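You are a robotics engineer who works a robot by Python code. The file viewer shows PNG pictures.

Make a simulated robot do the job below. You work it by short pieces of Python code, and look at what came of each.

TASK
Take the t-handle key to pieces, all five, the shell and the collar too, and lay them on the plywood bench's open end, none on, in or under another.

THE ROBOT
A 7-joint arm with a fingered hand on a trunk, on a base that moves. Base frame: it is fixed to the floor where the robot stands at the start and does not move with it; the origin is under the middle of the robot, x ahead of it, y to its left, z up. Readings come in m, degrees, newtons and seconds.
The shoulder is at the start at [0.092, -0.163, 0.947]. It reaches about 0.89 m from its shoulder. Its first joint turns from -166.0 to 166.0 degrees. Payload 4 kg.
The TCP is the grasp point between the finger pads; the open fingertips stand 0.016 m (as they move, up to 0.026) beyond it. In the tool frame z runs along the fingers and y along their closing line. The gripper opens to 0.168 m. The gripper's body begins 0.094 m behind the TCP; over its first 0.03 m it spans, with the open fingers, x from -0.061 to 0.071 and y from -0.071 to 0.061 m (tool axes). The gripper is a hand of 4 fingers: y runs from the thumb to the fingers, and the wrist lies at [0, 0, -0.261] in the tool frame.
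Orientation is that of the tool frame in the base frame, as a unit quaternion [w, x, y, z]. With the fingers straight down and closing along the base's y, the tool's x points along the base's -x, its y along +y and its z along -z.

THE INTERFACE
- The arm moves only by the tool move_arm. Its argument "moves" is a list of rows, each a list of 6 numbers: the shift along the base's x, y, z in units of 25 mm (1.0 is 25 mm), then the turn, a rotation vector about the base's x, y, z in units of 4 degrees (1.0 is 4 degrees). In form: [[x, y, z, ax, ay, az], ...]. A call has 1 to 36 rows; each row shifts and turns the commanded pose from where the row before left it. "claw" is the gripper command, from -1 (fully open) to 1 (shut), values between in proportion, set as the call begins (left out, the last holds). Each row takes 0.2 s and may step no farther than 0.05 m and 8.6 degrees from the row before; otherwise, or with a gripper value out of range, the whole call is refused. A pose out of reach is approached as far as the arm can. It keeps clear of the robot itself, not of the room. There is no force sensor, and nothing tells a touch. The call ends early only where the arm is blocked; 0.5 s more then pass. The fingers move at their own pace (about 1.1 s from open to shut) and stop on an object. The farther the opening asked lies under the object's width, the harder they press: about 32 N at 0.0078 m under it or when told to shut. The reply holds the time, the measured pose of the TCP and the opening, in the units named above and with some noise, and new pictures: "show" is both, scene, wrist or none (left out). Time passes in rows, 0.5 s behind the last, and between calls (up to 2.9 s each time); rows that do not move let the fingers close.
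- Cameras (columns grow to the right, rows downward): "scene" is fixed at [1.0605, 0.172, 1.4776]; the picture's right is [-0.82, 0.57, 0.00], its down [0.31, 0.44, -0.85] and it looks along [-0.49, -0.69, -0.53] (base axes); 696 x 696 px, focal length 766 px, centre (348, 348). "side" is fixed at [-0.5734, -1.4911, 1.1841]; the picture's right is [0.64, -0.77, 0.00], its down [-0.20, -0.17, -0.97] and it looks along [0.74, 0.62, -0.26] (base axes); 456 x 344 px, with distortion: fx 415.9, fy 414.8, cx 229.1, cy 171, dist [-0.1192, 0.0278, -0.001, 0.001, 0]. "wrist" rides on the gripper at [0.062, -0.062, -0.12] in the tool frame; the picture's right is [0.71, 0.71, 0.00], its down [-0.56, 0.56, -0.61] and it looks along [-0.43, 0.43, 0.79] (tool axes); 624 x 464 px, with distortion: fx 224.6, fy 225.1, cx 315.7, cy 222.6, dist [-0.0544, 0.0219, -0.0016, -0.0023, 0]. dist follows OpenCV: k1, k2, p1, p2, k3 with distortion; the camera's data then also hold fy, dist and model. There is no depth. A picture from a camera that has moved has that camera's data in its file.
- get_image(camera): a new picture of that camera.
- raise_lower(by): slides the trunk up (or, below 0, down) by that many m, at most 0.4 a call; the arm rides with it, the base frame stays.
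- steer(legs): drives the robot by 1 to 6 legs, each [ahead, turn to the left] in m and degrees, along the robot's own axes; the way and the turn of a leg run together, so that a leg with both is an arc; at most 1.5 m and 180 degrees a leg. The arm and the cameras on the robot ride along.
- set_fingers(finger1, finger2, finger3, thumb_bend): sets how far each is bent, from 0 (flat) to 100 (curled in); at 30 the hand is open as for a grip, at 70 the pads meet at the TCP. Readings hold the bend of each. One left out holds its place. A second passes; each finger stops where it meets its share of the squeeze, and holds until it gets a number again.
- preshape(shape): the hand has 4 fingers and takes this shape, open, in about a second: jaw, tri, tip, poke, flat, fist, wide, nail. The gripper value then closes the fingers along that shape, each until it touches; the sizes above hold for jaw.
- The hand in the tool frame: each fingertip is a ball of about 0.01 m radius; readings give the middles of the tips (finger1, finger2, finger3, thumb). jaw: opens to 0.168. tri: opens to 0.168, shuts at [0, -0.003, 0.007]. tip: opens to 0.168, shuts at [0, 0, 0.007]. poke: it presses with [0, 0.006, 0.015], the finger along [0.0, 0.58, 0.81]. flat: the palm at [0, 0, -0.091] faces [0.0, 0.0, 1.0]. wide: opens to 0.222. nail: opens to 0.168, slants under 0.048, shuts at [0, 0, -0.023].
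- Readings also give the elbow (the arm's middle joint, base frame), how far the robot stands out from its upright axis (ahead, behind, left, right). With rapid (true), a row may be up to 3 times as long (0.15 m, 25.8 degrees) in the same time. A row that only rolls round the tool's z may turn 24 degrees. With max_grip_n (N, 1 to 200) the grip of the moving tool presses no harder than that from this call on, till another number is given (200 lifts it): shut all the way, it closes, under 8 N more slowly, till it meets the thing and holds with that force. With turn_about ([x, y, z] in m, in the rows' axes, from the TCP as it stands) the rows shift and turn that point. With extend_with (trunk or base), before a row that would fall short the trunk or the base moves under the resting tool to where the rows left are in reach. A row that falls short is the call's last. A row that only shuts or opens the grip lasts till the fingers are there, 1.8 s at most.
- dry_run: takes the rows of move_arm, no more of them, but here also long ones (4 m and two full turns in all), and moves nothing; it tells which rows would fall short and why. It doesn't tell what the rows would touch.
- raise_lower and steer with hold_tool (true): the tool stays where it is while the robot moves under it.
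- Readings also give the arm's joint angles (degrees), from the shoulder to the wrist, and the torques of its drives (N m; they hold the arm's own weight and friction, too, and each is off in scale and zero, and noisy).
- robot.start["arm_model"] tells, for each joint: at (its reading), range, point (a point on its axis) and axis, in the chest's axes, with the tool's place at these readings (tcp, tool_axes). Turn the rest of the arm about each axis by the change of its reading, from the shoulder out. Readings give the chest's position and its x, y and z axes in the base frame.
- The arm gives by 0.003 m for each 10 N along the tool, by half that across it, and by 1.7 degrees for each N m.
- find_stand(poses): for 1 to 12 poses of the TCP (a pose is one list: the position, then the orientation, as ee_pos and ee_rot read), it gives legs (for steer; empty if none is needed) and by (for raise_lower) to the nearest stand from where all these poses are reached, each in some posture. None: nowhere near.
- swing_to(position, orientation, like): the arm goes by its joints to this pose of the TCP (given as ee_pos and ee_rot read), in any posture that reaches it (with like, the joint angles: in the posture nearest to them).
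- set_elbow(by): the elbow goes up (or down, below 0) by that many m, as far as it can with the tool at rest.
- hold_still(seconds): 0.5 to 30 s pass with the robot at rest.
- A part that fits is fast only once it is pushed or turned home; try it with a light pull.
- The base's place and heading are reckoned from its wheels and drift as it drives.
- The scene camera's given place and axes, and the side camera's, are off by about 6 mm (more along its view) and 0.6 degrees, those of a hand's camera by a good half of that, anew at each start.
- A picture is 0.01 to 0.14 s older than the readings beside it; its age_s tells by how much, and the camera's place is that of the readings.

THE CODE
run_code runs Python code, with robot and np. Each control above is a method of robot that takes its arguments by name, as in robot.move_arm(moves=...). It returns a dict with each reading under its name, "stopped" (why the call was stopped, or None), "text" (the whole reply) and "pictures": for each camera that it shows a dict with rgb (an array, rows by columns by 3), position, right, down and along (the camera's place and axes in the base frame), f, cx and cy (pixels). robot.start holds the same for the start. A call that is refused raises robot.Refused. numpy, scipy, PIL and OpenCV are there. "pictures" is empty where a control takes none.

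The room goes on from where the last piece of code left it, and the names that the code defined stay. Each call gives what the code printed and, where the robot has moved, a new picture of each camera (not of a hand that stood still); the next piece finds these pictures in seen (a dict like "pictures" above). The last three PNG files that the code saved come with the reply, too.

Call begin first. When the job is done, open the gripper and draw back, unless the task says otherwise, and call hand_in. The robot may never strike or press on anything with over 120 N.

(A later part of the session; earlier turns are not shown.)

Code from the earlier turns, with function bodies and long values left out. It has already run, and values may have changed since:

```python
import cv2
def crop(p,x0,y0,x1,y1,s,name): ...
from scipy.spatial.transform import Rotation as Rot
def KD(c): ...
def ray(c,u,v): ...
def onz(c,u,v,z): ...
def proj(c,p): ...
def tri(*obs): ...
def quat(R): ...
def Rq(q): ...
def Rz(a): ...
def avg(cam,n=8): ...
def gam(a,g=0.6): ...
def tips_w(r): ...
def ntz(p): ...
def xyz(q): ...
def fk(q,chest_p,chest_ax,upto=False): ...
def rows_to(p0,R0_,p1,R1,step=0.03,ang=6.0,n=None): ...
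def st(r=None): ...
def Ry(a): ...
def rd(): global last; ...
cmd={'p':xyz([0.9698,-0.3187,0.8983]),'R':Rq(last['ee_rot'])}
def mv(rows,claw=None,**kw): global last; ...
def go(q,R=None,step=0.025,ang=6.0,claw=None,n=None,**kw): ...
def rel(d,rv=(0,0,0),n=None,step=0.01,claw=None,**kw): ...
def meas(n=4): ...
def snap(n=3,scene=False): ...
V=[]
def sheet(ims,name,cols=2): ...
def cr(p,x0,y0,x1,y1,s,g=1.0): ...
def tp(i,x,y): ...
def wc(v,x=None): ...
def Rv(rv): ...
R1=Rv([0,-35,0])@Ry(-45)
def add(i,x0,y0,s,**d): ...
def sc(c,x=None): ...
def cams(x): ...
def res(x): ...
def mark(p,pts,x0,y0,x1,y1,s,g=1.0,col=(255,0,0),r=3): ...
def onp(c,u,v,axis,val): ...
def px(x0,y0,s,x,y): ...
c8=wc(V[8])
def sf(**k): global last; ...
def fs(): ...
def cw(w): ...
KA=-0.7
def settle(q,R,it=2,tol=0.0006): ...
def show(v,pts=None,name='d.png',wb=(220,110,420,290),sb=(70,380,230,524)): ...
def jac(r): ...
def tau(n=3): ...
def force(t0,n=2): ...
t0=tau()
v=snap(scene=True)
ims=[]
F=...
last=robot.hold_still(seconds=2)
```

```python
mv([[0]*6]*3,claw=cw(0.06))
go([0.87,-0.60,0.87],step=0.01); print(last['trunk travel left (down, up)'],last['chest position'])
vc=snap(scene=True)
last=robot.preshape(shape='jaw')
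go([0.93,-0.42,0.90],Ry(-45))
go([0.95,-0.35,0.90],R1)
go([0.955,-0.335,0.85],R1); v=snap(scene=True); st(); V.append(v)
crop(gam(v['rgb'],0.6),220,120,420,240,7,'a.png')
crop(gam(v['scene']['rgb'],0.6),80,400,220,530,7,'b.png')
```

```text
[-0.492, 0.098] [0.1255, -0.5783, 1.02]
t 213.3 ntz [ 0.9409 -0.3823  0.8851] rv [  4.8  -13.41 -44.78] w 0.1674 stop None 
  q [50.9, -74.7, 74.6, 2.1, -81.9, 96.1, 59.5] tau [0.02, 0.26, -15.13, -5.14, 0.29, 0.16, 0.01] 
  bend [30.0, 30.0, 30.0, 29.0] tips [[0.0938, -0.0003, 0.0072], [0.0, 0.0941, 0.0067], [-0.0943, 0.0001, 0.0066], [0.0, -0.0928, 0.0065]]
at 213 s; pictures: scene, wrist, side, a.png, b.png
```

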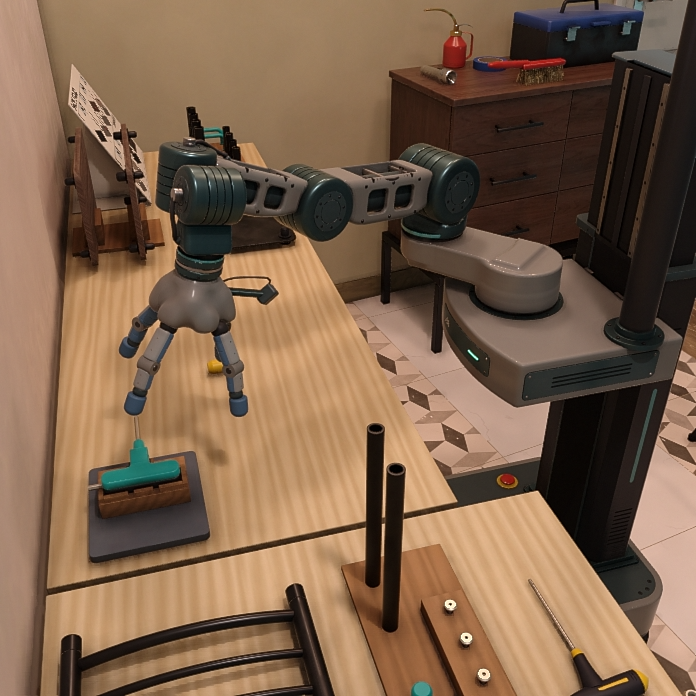

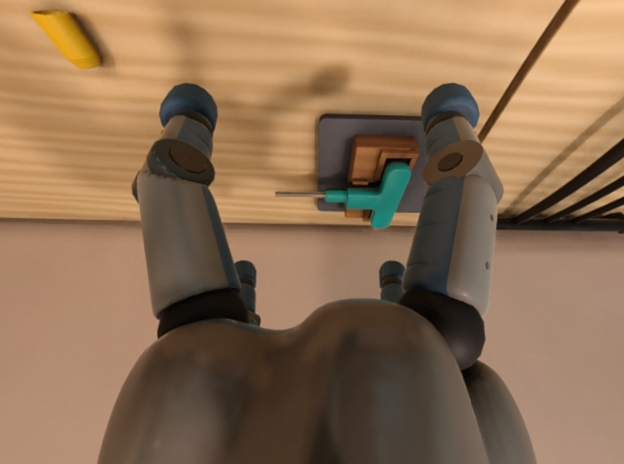

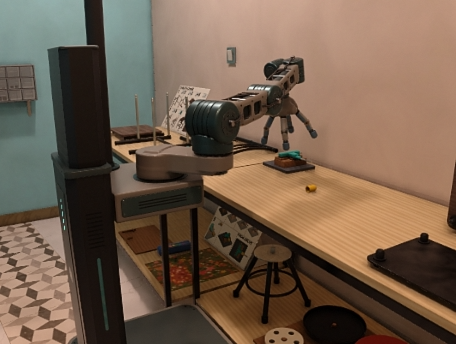

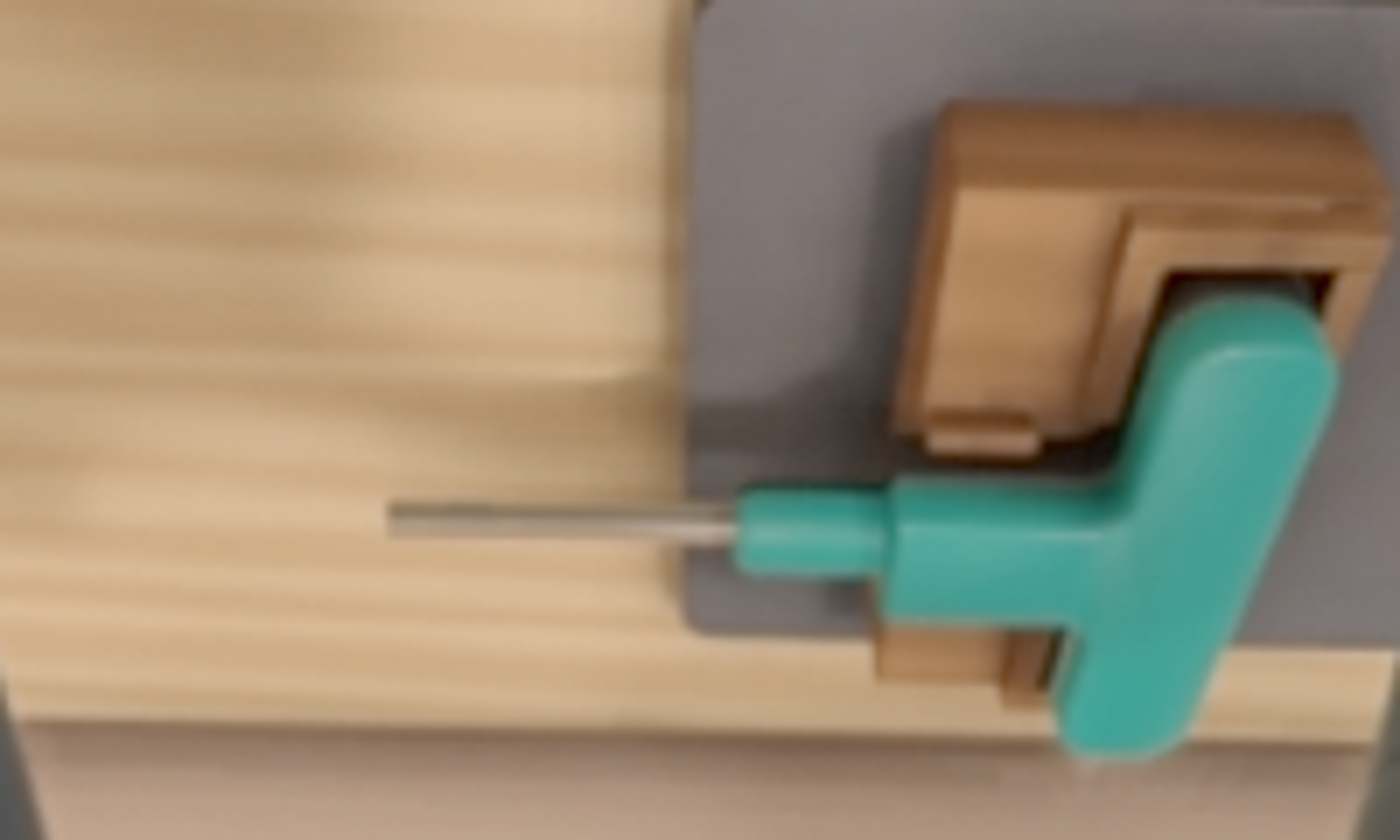

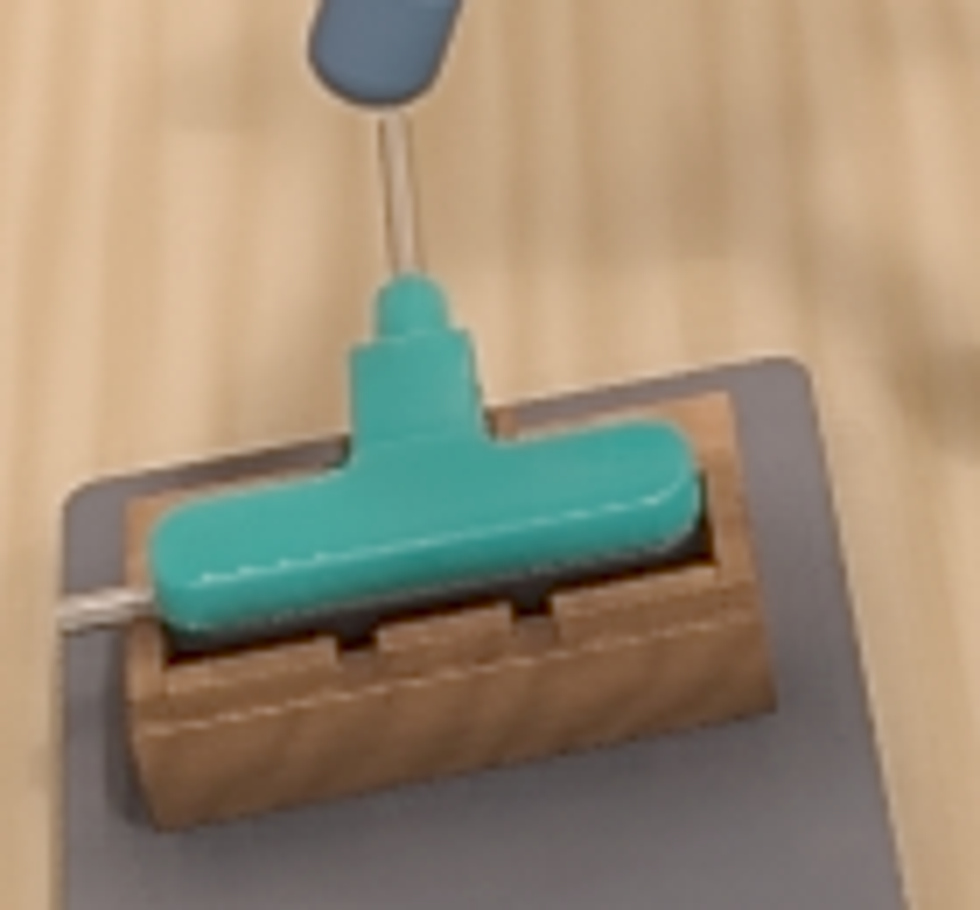

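```python
def sync():
    p,Rm=meas(3); cmd['p']=p; cmd['R']=Rm
def mv(rows,claw=None,**kw):
    global last
    for i in range(0,len(rows),36):
        k=dict(kw)
        if claw is not None: k['claw']=claw
        ch=[[float(x) for x in rw] for rw in rows[i:i+36]]
        last=robot.move_arm(moves=ch,**k)
        for rw in ch:
            cmd['p']=cmd['p']+np.array(rw[:3])*0.025
            cmd['R']=Rot.from_rotvec(np.radians(np.array(rw[3:])*4)).as_matrix()@cmd['R']
        e=np.linalg.norm(cmd['p']-last['ee_pos']); ea=np.degrees(np.linalg.norm(Rot.from_matrix(Rq(last['ee_rot'])@cmd['R'].T).as_rotvec()))
        if last['stopped'] or 'short' in last['text'] or e>0.015 or ea>4:
            print(last['text'],e,ea); cmd['p']=np.array(last['ee_pos']); cmd['R']=Rq(last['ee_rot']); raise RuntimeError('move incomplete')
    return last
def swing(q,R,like=None):
    global last
    k={} if like is None else {'like':[float(x) for x in like]}
    last=robot.swing_to(position=[float(x) for x in xyz(q)],orientation=[float(x) for x in quat(R)],**k)
    cmd['p']=xyz(q); cmd['R']=R; st(); print(last['chest position'])
swing([0.93,-0.38,0.92],Ry(-45),like=[45,-80,55,35,-8,90,-6])
last=robot.raise_lower(by=-0.025); print(last['text']); cmd['p']=cmd['p']+[0,0,-0.025]
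```

```text
t 215.4 ntz [ 0.9297 -0.3797  0.9199] rv [  0.27  -0.19 -44.93] w 0.1674 stop None 
  q [52.4, -80.2, 57.4, 32.3, -14.1, 90.1, -3.7] tau [0.27, -0.25, -15.09, -6.16, -0.06, 0.13, 0.03] 
  bend [30.0, 30.0, 30.0, 29.0] tips [[0.0938, -0.0003, 0.0072], [0.0, 0.0941, 0.0067], [-0.0943, 0.0001, 0.0066], [0.0, -0.0928, 0.0065]]
[0.1279, -0.5775, 1.0334]
time: 216.4
ee_pos: [0.7505, -0.6669, 0.8956]
ee_rot: [0.002, 0.532, 0.846, 0.002]
gripper_width: 0.1674
shape: jaw
bend: [30.0, 30.0, 30.0, 29.0]
fingertips: [[0.0938, -0.0003, 0.0072], [0.0, 0.0941, 0.0067], [-0.0943, 0.0001, 0.0066], [0.0, -0.0928, 0.0065]]
joint angles: [52.6, -80.4, 57.9, 31.7, -14.4, 90.2, -3.4]
joint torques: [0.35, 0.08, -14.84, -6.14, -0.02, -0.05, 0.01]
elbow: [0.472, -0.7212, 1.1178]
trunk travel left (down, up): [-0.491, 0.099]
robot x, y, heading: [0.1267, -0.5778, -20.0]
stands out: [0.7, 0.26, 0.267, 0.267]
chest position: [0.127, -0.5793, 1.0097]
chest axes: [[0.9398, -0.3417, -0.0002], [0.3417, 0.9398, -0.0001], [0.0002, 0.0, 1.0]]
at 216 s; pictures: scene, wrist, side
```

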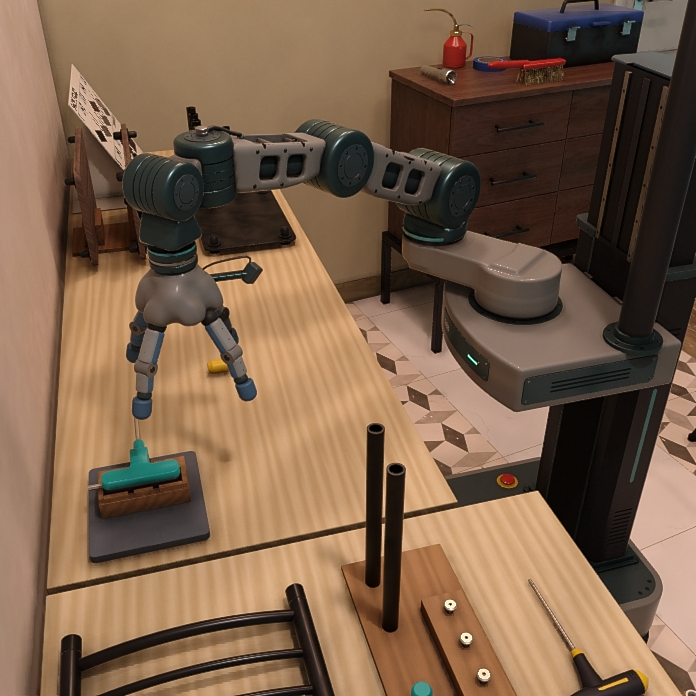

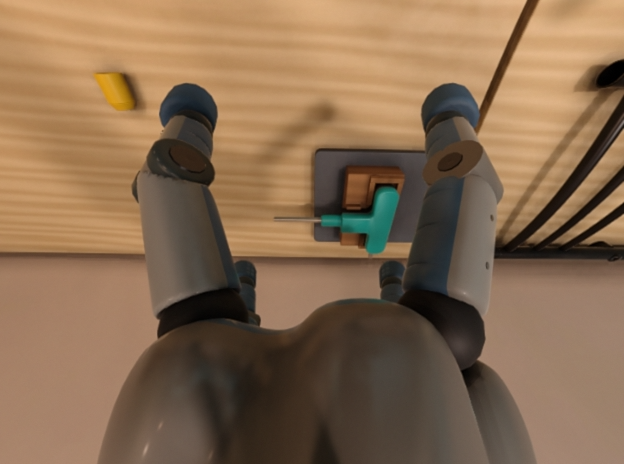

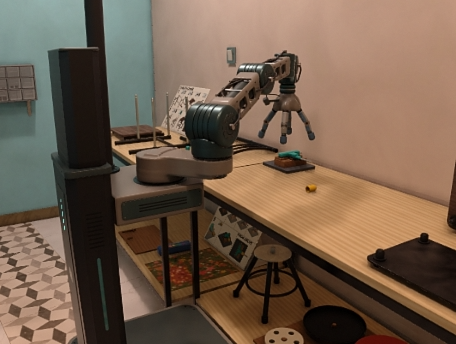

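```python
s1=avg('scene',20)
crop(gam(s1['rgb'],0.4),90,465,200,520,12,'a.png')
Rb=Rv([-22,0,0])@Ry(-135)
go([0.96,-0.31,0.90],Ry(-135)); st()
rows=rows_to(cmd['p'],cmd['R'],xyz([0.97,-0.27,0.86]),Rb)+rows_to(xyz([0.97,-0.27,0.86]),Rb,xyz([0.985,-0.265,0.83]),Rb)
print(robot.dry_run(moves=rows)['text'])
print(ntz(xyz([0.985,-0.265,0.83])+np.array(last['fingertips'])@Rb.T))
```

```text
t 220.0 ntz [ 0.9595 -0.3099  0.9013] rv [  -0.14   -0.02 -135.19] w 0.1674 stop None 
  q [25.1, -57.0, 50.4, 44.5, 0.2, 85.2, 76.3] tau [-0.1, 0.6, -14.46, -6.42, 0.11, 0.05, 0.05] 
  bend [30.0, 30.0, 30.0, 29.0] tips [[0.0938, -0.0003, 0.0072], [0.0, 0.0941, 0.0067], [-0.0943, 0.0001, 0.0066], [0.0, -0.0928, 0.0065]]
would fall short: row 4, 5, 6 (row 4: joint 6 at its end (1 is at the shoulder); short by 0.004 m and 2.0 degrees; no clear posture reaches the last pose from here; it does with the base 0.1 m ahead and 0.0 to the left; it does with the tool turned by [14.0, -5.0, 0.0] degrees about the base axes; with extend_with the robot looks for a place from which the rows are in reach)
fingertips at the last pose, as now bent (base frame): [[0.923, -0.544, 0.798], [0.882, -0.66, 0.848], [0.757, -0.616, 0.848], [0.798, -0.5, 0.799]]
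[[ 1.0511 -0.206   0.7984]
 [ 1.0515 -0.3292  0.8487]
 [ 0.9184 -0.3294  0.8489]
 [ 0.9194 -0.2066  0.7994]]
at 220 s; pictures: scene, wrist, side, a.png
```

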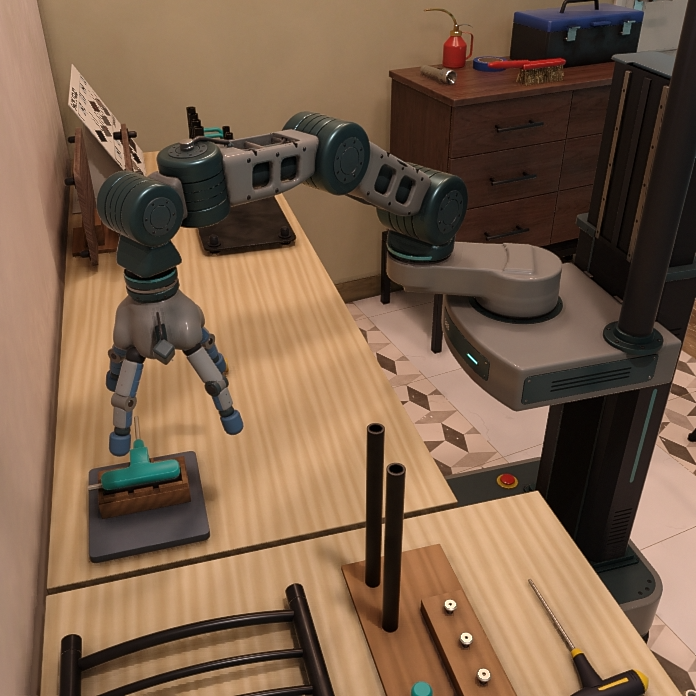

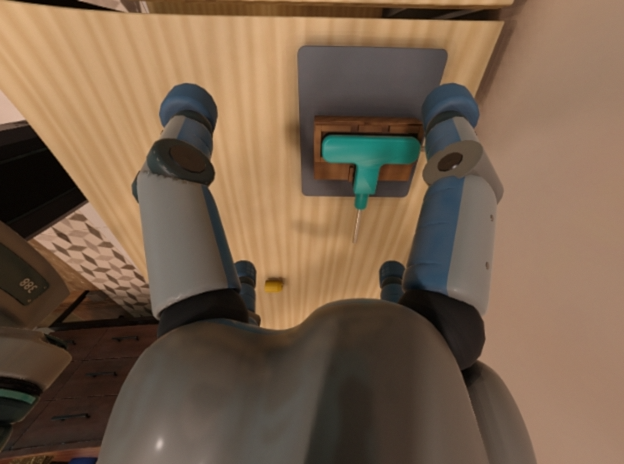

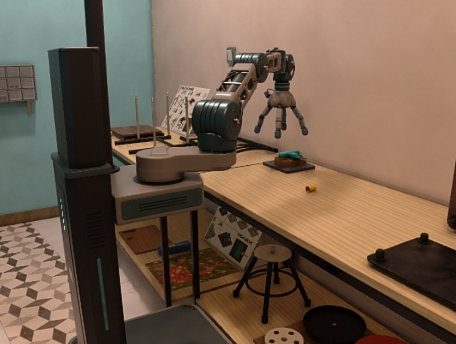

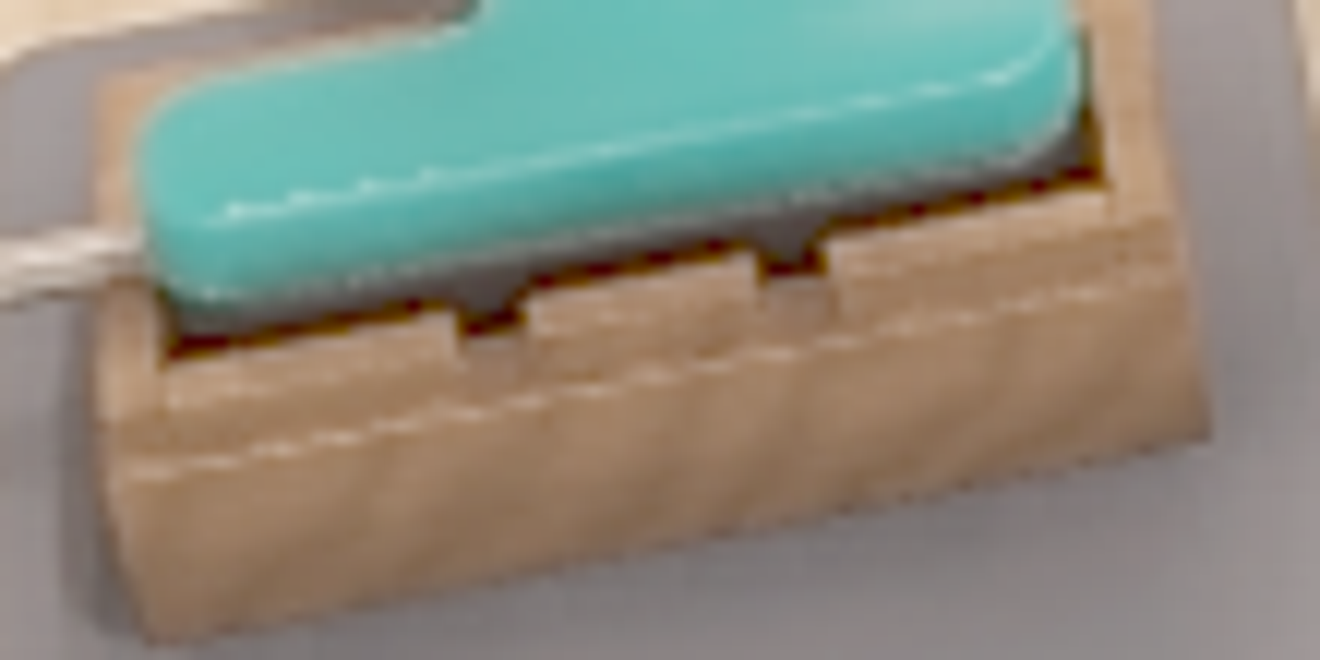

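```python
vb=snap()
for nm,xy in dict(part=(700,600),topnear=(780,650),blackbot=(650,551)).items():
    print(nm,onp(c8,*px(190,60,5,*xy),0,1.0005))
print('far top',onp(c8,*px(190,60,5,700,692),0,1.024))
print('end part',onp(c8,*px(190,60,5,930,492),0,0.9635),'hl',onp(c8,*px(190,60,5,930,551),0,0.965),'fence top',onp(c8,*px(190,60,5,940,435),0,0.956),'fence in',onp(c8,*px(190,60,5,940,463),2,0.788))
Rs=Rz(KA)@Ry(-45)
go([1.0,-0.305,0.87],Rs); go([1.0132,-0.2995,0.835],Rs,step=0.01,claw=cw(0.075)); st()
v=snap(scene=True)
K0=np.array([1.0133,-0.299])
def kp(a,b,z):
    c,s_=np.cos(np.radians(KA)),np.sin(np.radians(KA))
    return [K0[0]+c*a-s_*b,K0[1]+s_*a+c*b,z]
def outline(z):
    pts=[(-0.0505,0.0137),(0.0505,0.0137),(0.0505,-0.0137),(0.0126,-0.0137),(0.0126,-0.05),(-0.0126,-0.05),(-0.0126,-0.0137),(-0.0505,-0.0137),(-0.0505,0.0137)]
    return [kp(a,b,z) for a,b in pts]
def over(p,polys,x0,y0,x1,y1,s,g=0.7):
    a=cr(p,x0,y0,x1,y1,s,g).copy()
    for k,pl in enumerate(polys):
        uv=proj(p,xyz(np.array(pl))); uv=((uv+0.5-[x0,y0])*s).astype(np.int32)
        cv2.polylines(a,[uv],False,[(255,0,0),(0,0,255),(255,255,0),(255,0,255)][k%4],1,cv2.LINE_AA)
    return a
sheet([over(wc(v),[outline(0.795),outline(0.807)],220,100,420,280,4),over(wc(vb),[outline(0.795),outline(0.807)],310,110,443,230,6)[:720,:800]],'d.png') if False else None
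a=over(wc(v),[outline(0.795),outline(0.807)],220,100,420,280,4); b=over(wc(vb),[outline(0.795),outline(0.807)],305,105,430,217.5,6.4) if False else over(wc(vb),[outline(0.795),outline(0.807)],290,90,450,234,5)
sheet([a,b],'d.png')
```

```text
part [ 1.0005 -0.3365  0.7961]
topnear [ 1.0005 -0.3211  0.8068]
blackbot [ 1.0005 -0.3464  0.7852]
far top [ 1.024  -0.3354  0.8055]
end part [ 0.9635 -0.3001  0.7955] hl [ 0.965  -0.3006  0.8057] fence top [ 0.956  -0.2999  0.7897] fence in [ 0.9661 -0.2972  0.788 ]
t 226.2 ntz [ 1.0111 -0.2995  0.8341] rv [ -0.16   0.21 -46.01] w 0.0923 stop None 
  q [12.6, -39.9, 62.2, 35.4, -0.5, 82.6, -16.8] tau [0.22, -0.13, -15.56, -5.92, 0.14, -0.07, -0.05] 
  bend [47.0, 47.0, 47.0, 49.0] tips [[0.0583, 0.0003, 0.0071], [0.0002, 0.0578, 0.0076], [-0.0584, -0.0006, 0.0069], [-0.0002, -0.0528, 0.0068]]
at 228 s; pictures: scene, wrist, side, d.png
```

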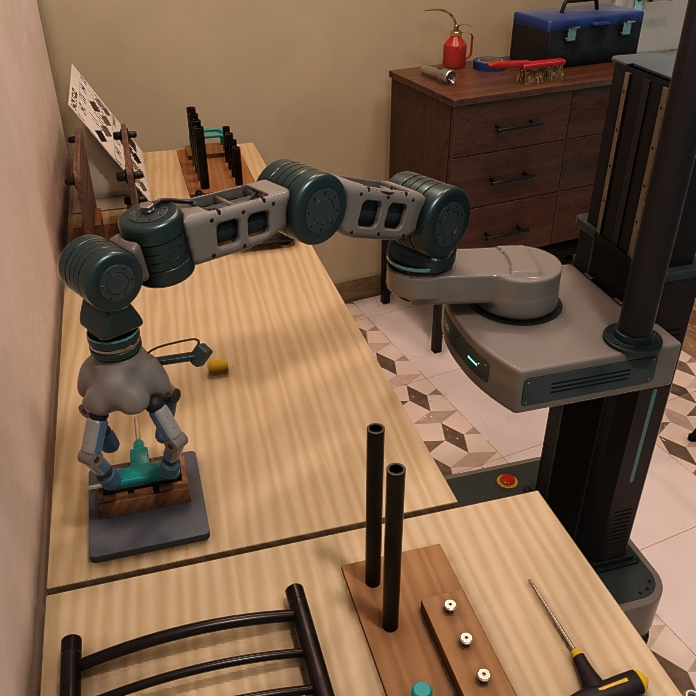

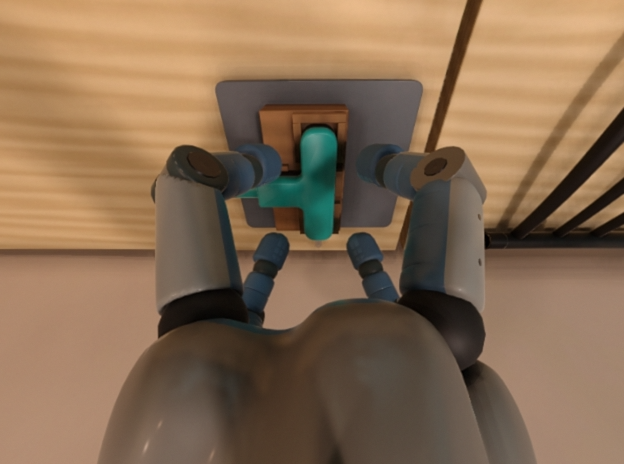

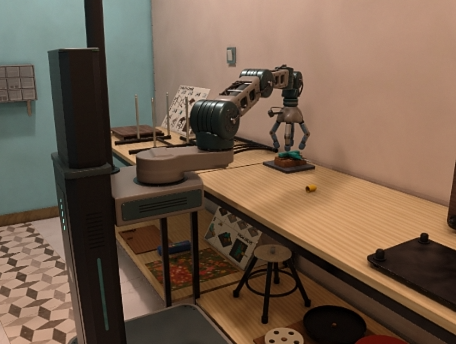

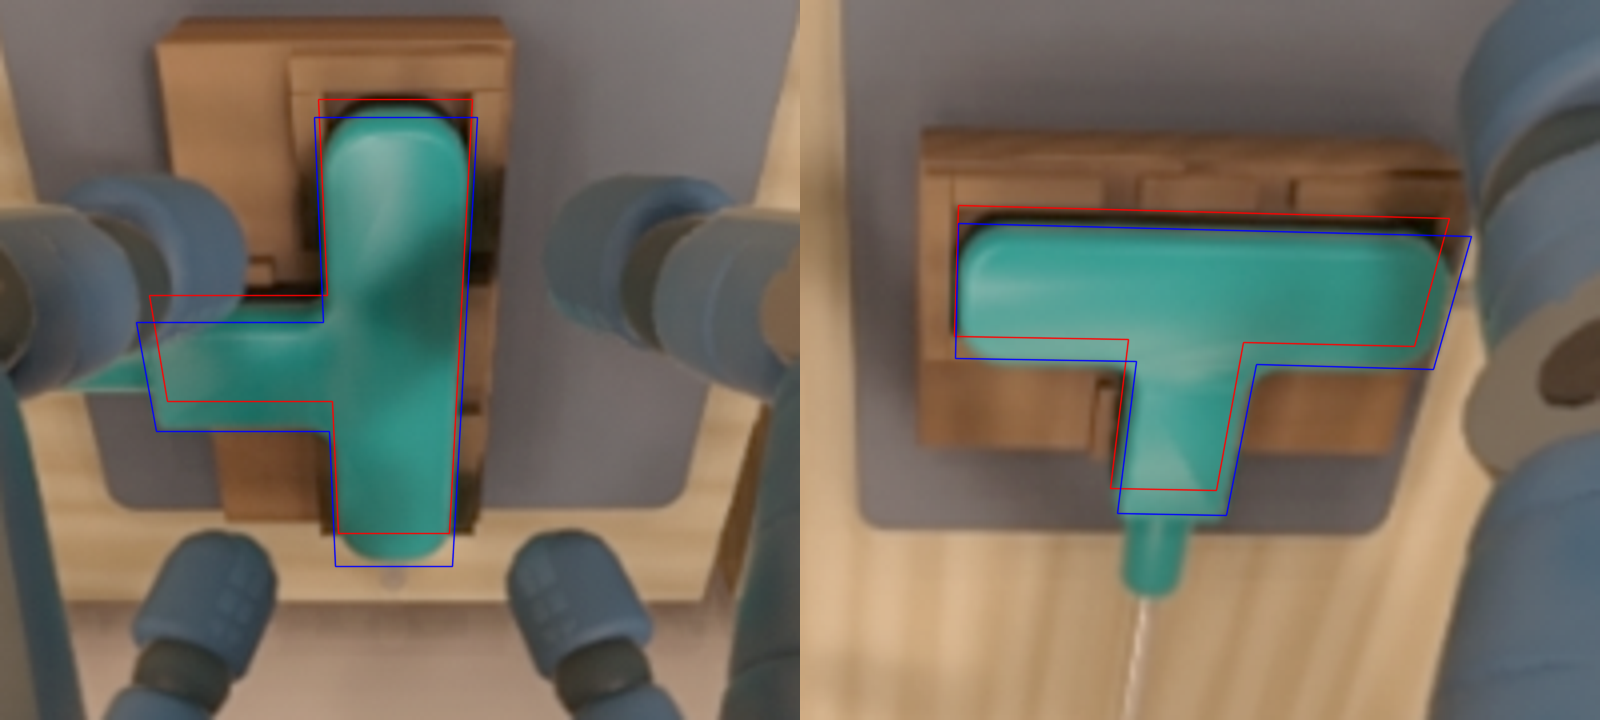

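```python
mv([[0]*6]*5,claw=cw(0.066),max_grip_n=12); fs()
go([1.0138,-0.2998,0.82],Rs,step=0.005); p,Rm=meas(3); print(ntz(p)); t0=tau()
go([1.0138,-0.2998,0.8085],Rs,step=0.004); F=force(t0); print(np.round(F,1)); st(); print(ntz(tips_w(last)))
v=snap(scene=True); show(v,name='c.png')
```

```text
0.0657 jaw [54.0, 55.0, 54.0, 54.0] [[0.042, 0.0004, 0.0069], [0.0, 0.0414, 0.0059], [-0.0421, -0.0003, 0.0064], [-0.0003, -0.0433, 0.0071]]
[ 1.0121 -0.3004  0.8192]
[-0.1  0.   0.2]
t 235.6 ntz [ 1.0142 -0.3009  0.8076] rv [ -0.16   0.21 -46.01] w 0.0657 stop None 
  q [13.4, -40.8, 64.3, 36.7, -0.3, 79.3, -16.9] tau [-0.03, 0.05, -15.63, -6.11, 0.05, 0.07, 0.0] 
  bend [54.0, 54.0, 54.0, 54.0] tips [[0.042, 0.0004, 0.0069], [0.0, 0.0414, 0.0059], [-0.0421, -0.0003, 0.0064], [-0.0003, -0.0433, 0.0071]]
[[ 0.9853 -0.2704  0.8008]
 [ 1.044  -0.2721  0.8015]
 [ 1.0432 -0.3314  0.8011]
 [ 0.9833 -0.3312  0.8007]]
at 237 s; pictures: scene, wrist, side, c.png
```

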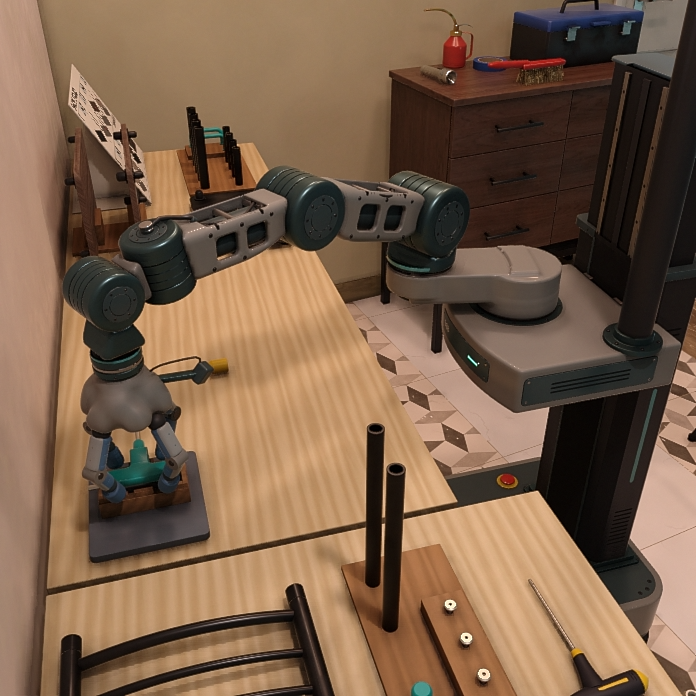

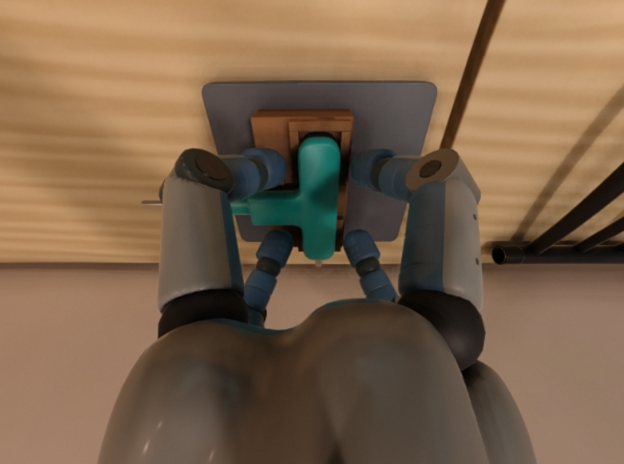

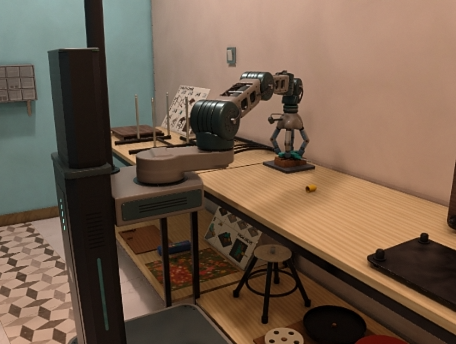

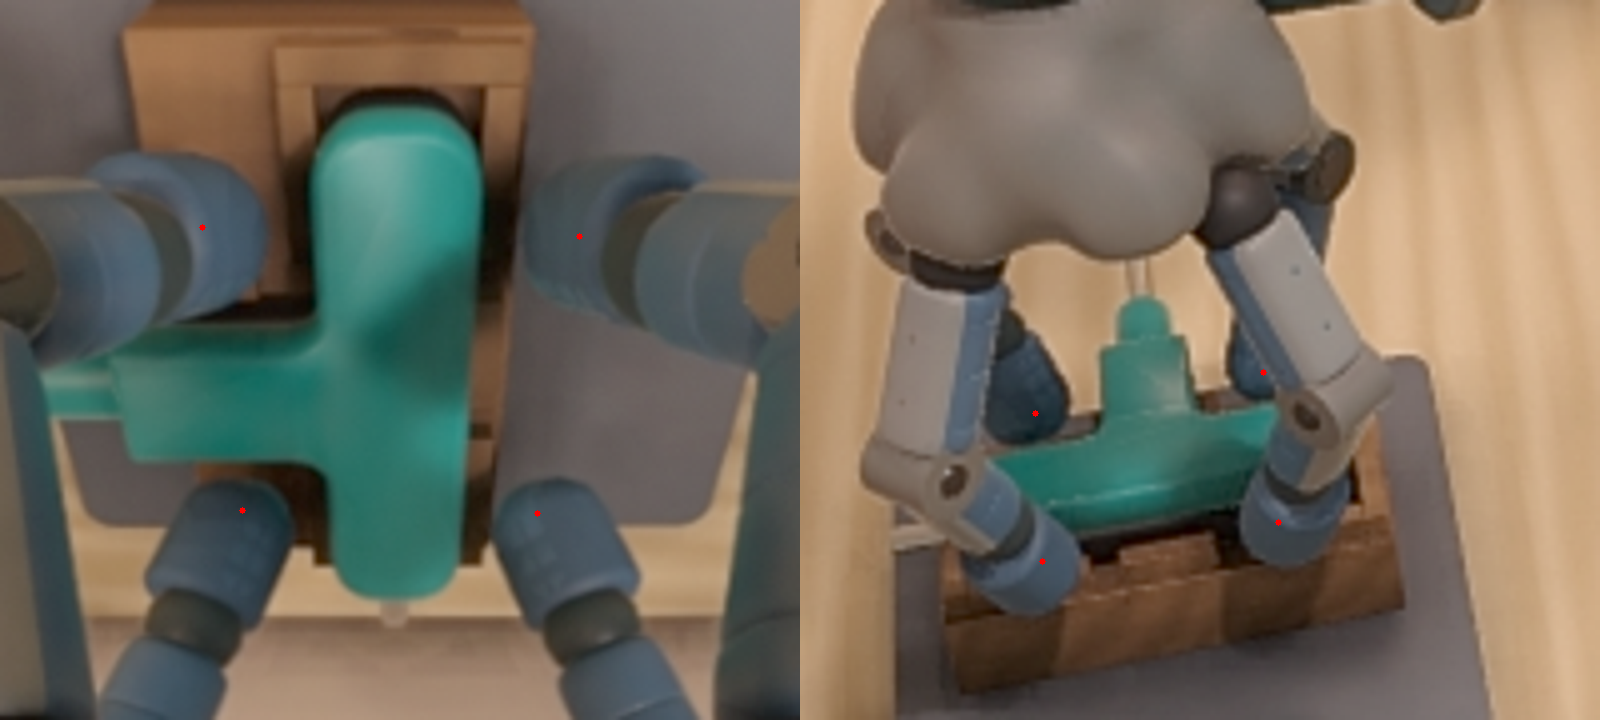

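```python
mv([[0]*6]*6,claw=cw(0.034),max_grip_n=12); st(); print(ntz(tips_w(last)))
F=force(t0); print(np.round(F,1))
ims=[cr(avg('wrist',2),220,110,420,280,4,0.6)]; ims2=[cr(avg('scene',2),80,430,220,530,5,0.6)]
for i in range(3):
    rel([0,0,0.002],n=2)
    F=force(t0); print(ntz(last['ee_pos']),ntz(cmd['p']),'F',np.round(F,1),last['gripper_width'])
    ims.append(cr(avg('wrist',2),220,110,420,280,4,0.6)); ims2.append(cr(avg('scene',2),80,430,220,530,5,0.6))
    if np.linalg.norm(F)>12: break
sheet(ims,'d.png'); sheet(ims2,'c.png')
```

```text
t 239.3 ntz [ 1.0143 -0.3005  0.8072] rv [ -0.16   0.21 -45.95] w 0.0402 stop None 
  q [13.4, -40.8, 64.3, 36.7, -0.6, 79.2, -16.7] tau [0.55, 0.65, -15.93, -6.3, 0.1, 0.31, 0.06] 
  bend [61.0, 61.0, 61.0, 60.0] tips [[0.0278, 0.0005, 0.0059], [0.0008, 0.0282, 0.0058], [-0.0282, -0.0002, 0.0059], [0.0, -0.0271, 0.0061]]
[[ 0.9953 -0.2802  0.8014]
 [ 1.034  -0.2804  0.8013]
 [ 1.0338 -0.321   0.8012]
 [ 0.9948 -0.3194  0.8012]]
[-0.3 -1.1  1. ]
[ 1.0137 -0.3006  0.8102] [ 1.0138 -0.2998  0.8105] F [-0.  -0.6  1.3] 0.0402
[ 1.0132 -0.3007  0.8104] [ 1.0138 -0.2998  0.8125] F [ 0.7 -0.   1.1] 0.0404
[ 1.0141 -0.3003  0.8142] [ 1.0138 -0.2998  0.8145] F [ 0.1 -0.3  1.1] 0.0399
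at 248 s; pictures: scene, wrist, side, d.png, c.png
```

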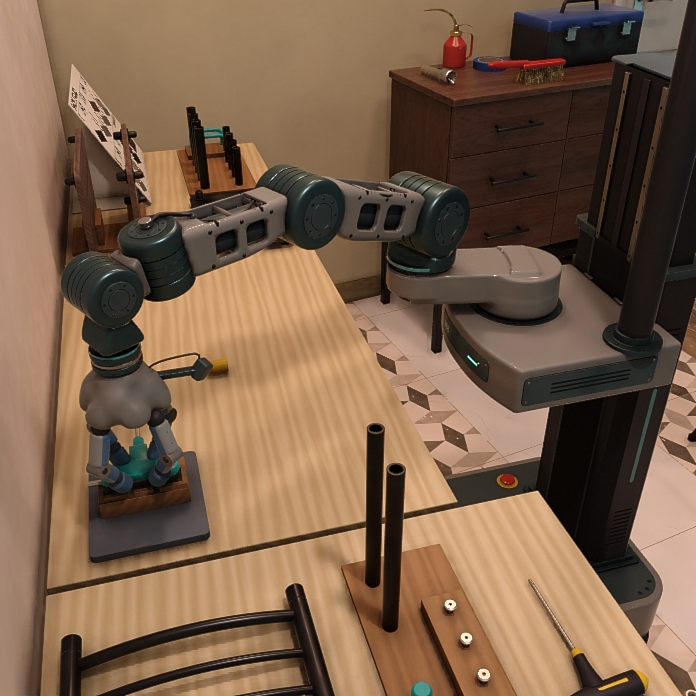

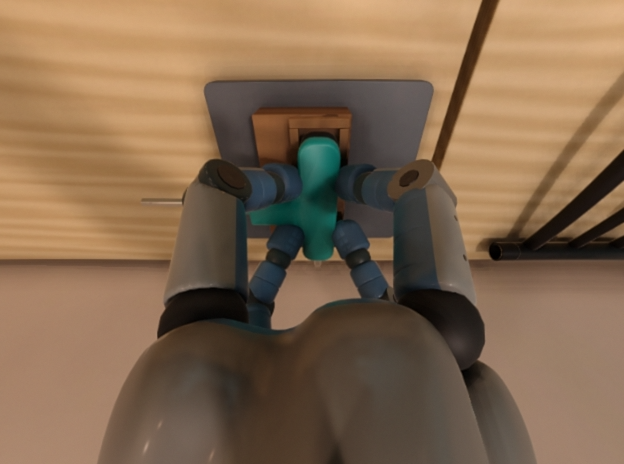

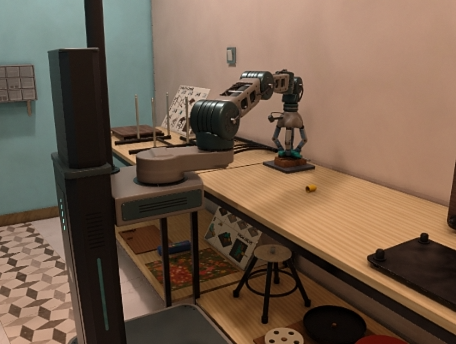

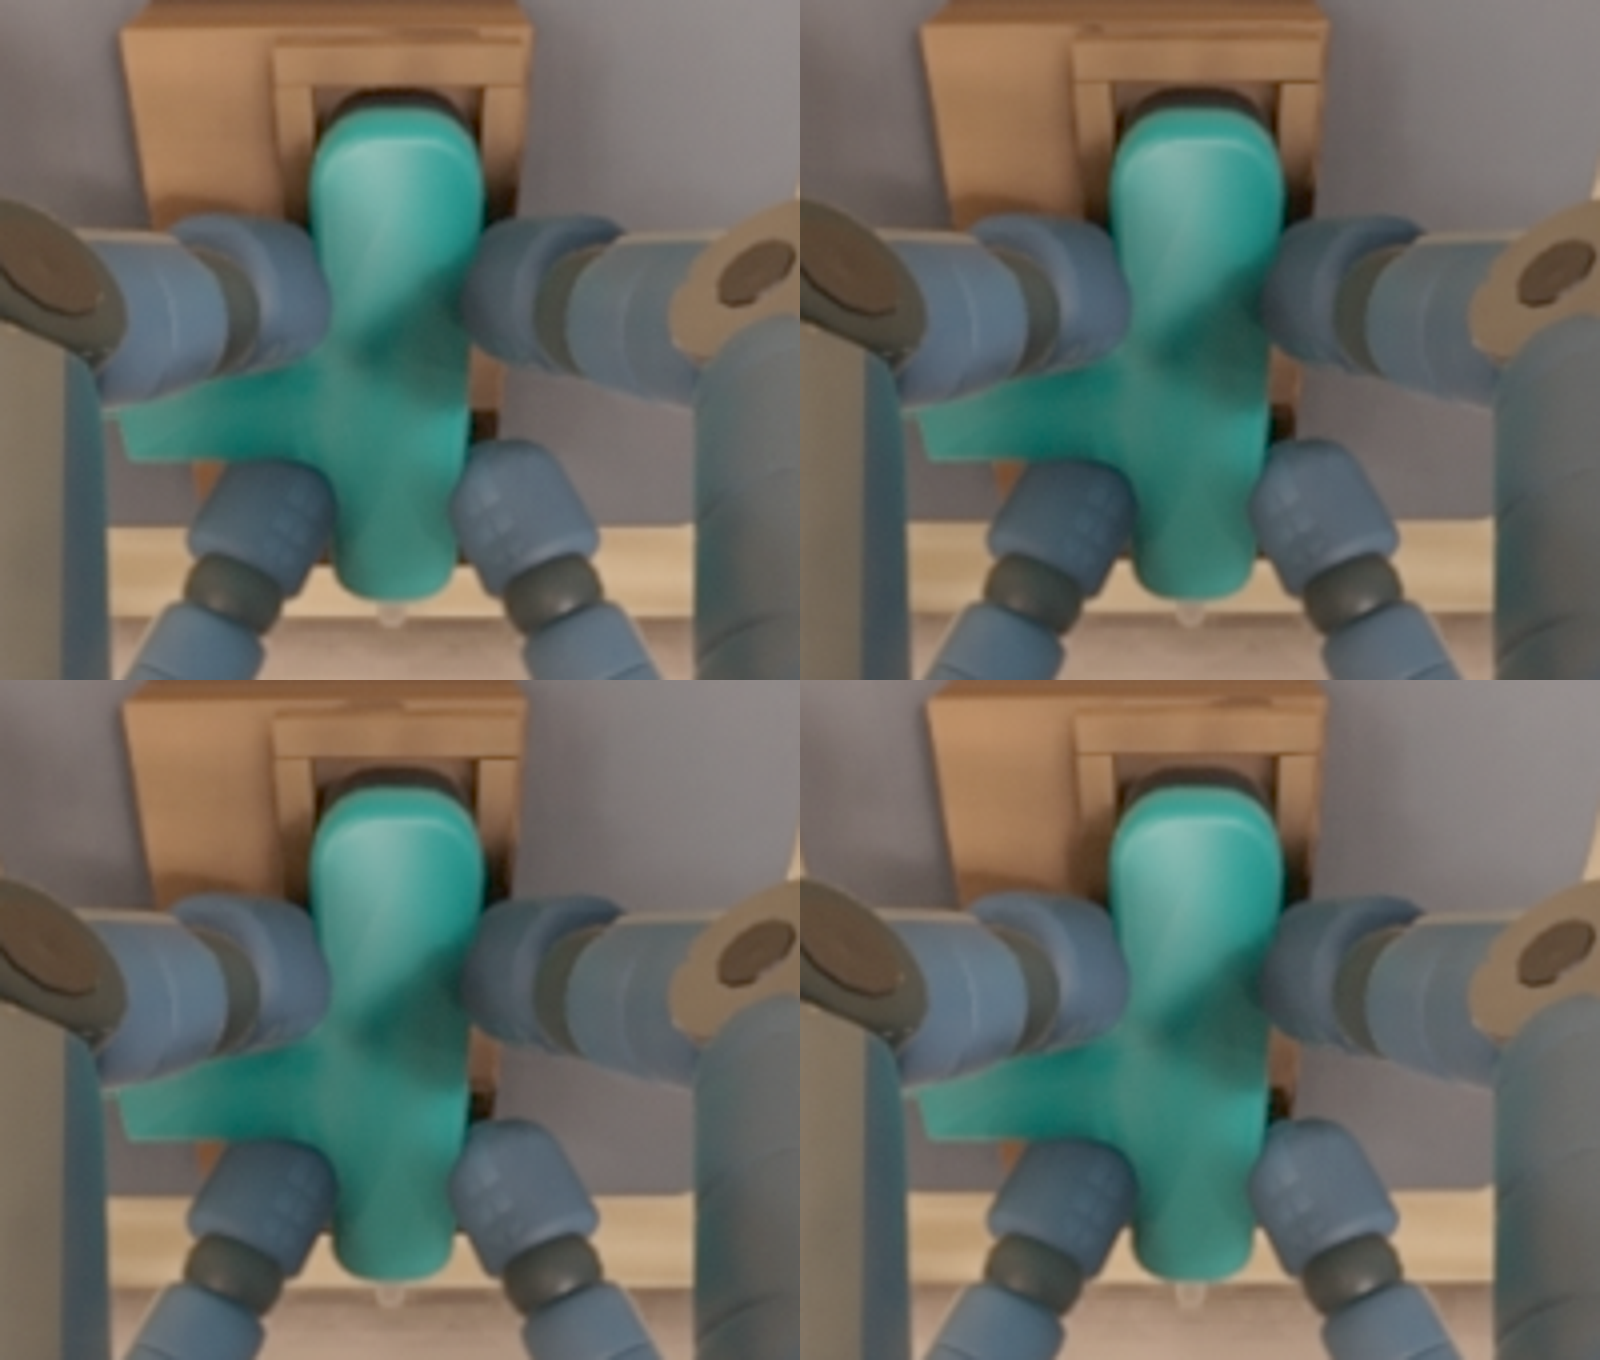

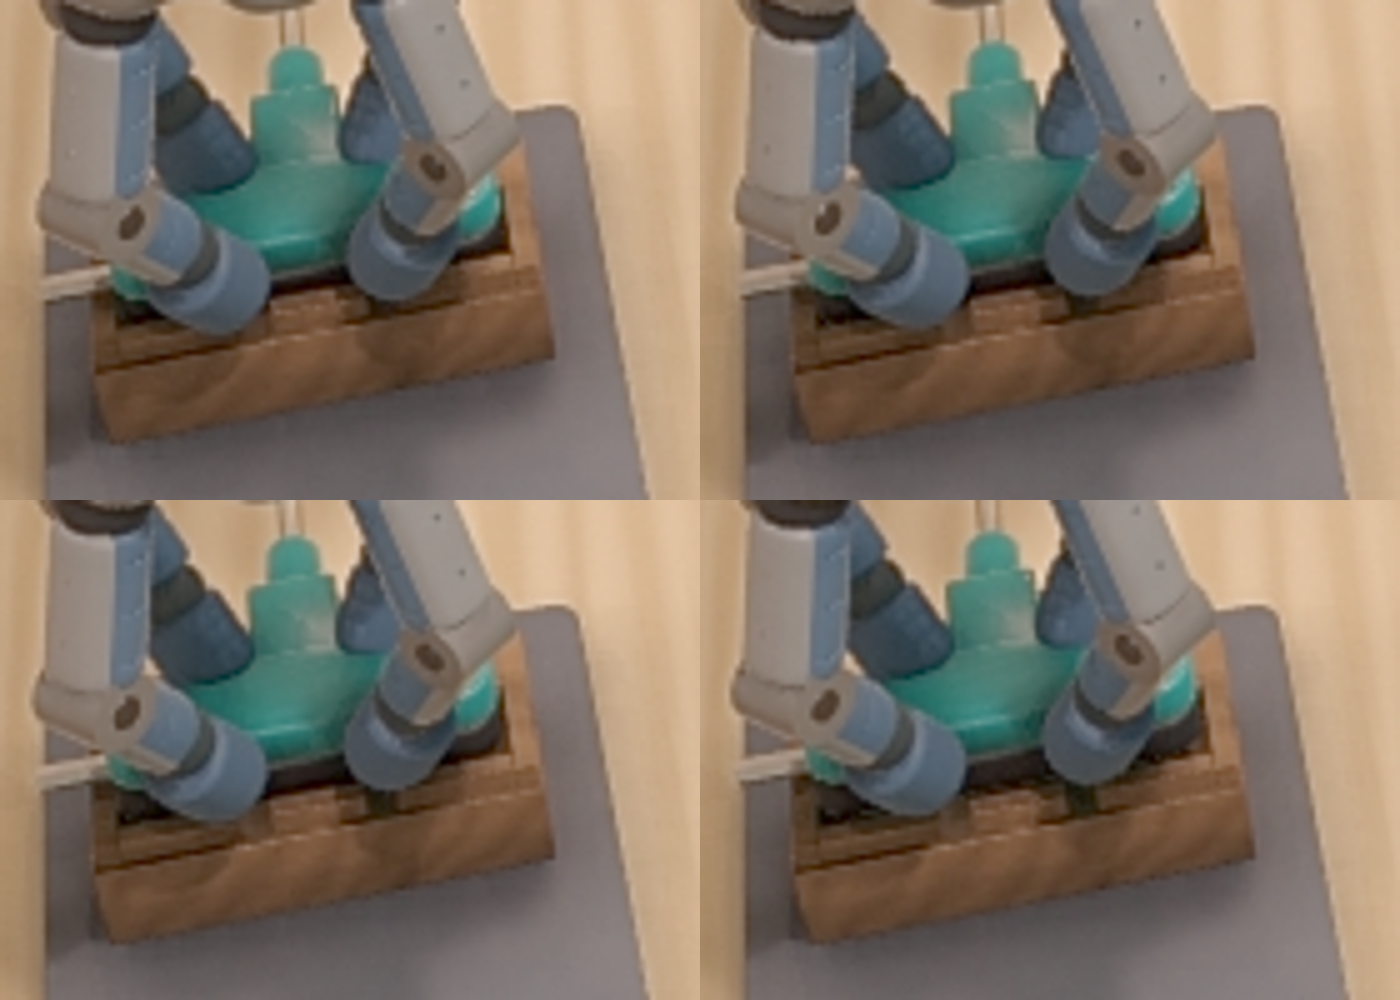

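```python
rel([0,0,-0.006],n=3); F=force(t0); print(ntz(last['ee_pos']),np.round(F,1))
mv([[0]*6]*4,claw=cw(0.058)); fs()
rel([0,0,0.0035],n=2); p,Rm=meas(3); print(ntz(p)); t0=tau()
mv([[0]*6]*8,claw=cw(0.034),max_grip_n=4); st(); print(ntz(tips_w(last)))
F=force(t0); print(np.round(F,1)); fs()
ims=[cr(avg('wrist',2),220,110,420,280,4,0.6)]; ims2=[cr(avg('scene',2),80,430,220,530,5,0.6)]
rel([0,0,0.005],n=4)
F=force(t0); print(ntz(last['ee_pos']),ntz(cmd['p']),'F',np.round(F,1),last['gripper_width'])
ims.append(cr(avg('wrist',2),220,110,420,280,4,0.6)); ims2.append(cr(avg('scene',2),80,430,220,530,5,0.6))
sheet(ims,'d.png'); sheet(ims2,'c.png')
```

```text
[ 1.0131 -0.2992  0.8088] [0.9 0.1 1.2]
0.0592 jaw [56.0, 56.0, 56.0, 56.0] [[0.0391, 0.0001, 0.0061], [-0.0003, 0.039, 0.0058], [-0.0377, -0.0006, 0.0074], [-0.0003, -0.0373, 0.007]]
[ 1.013  -0.3002  0.8128]
t 258.2 ntz [ 1.013  -0.3001  0.8129] rv [ -0.16   0.21 -46.01] w 0.0401 stop None 
  q [12.9, -40.1, 63.9, 36.7, -0.4, 79.7, -16.9] tau [0.2, 0.41, -15.47, -5.84, 0.06, 0.11, 0.01] 
  bend [60.0, 60.0, 61.0, 61.0] tips [[0.0303, 0.0001, 0.0057], [0.0004, 0.0295, 0.0065], [-0.0289, 0.0001, 0.0069], [-0.0003, -0.0278, 0.0068]]
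[[ 0.992  -0.2782  0.8073]
 [ 1.0339 -0.2793  0.8063]
 [ 1.0331 -0.3208  0.8059]
 [ 0.9932 -0.3196  0.8062]]
[-0.1 -0.3  0.1]
0.0401 jaw [60.0, 60.0, 61.0, 61.0] [[0.0303, 0.0001, 0.0057], [0.0004, 0.0295, 0.0065], [-0.0289, 0.0001, 0.0069], [-0.0003, -0.0278, 0.0068]]
[ 1.0133 -0.3001  0.8177] [ 1.0138 -0.2998  0.817 ] F [-0.6 -0.2 -0.6] 0.0375
at 263 s; pictures: scene, wrist, side, d.png, c.png
```

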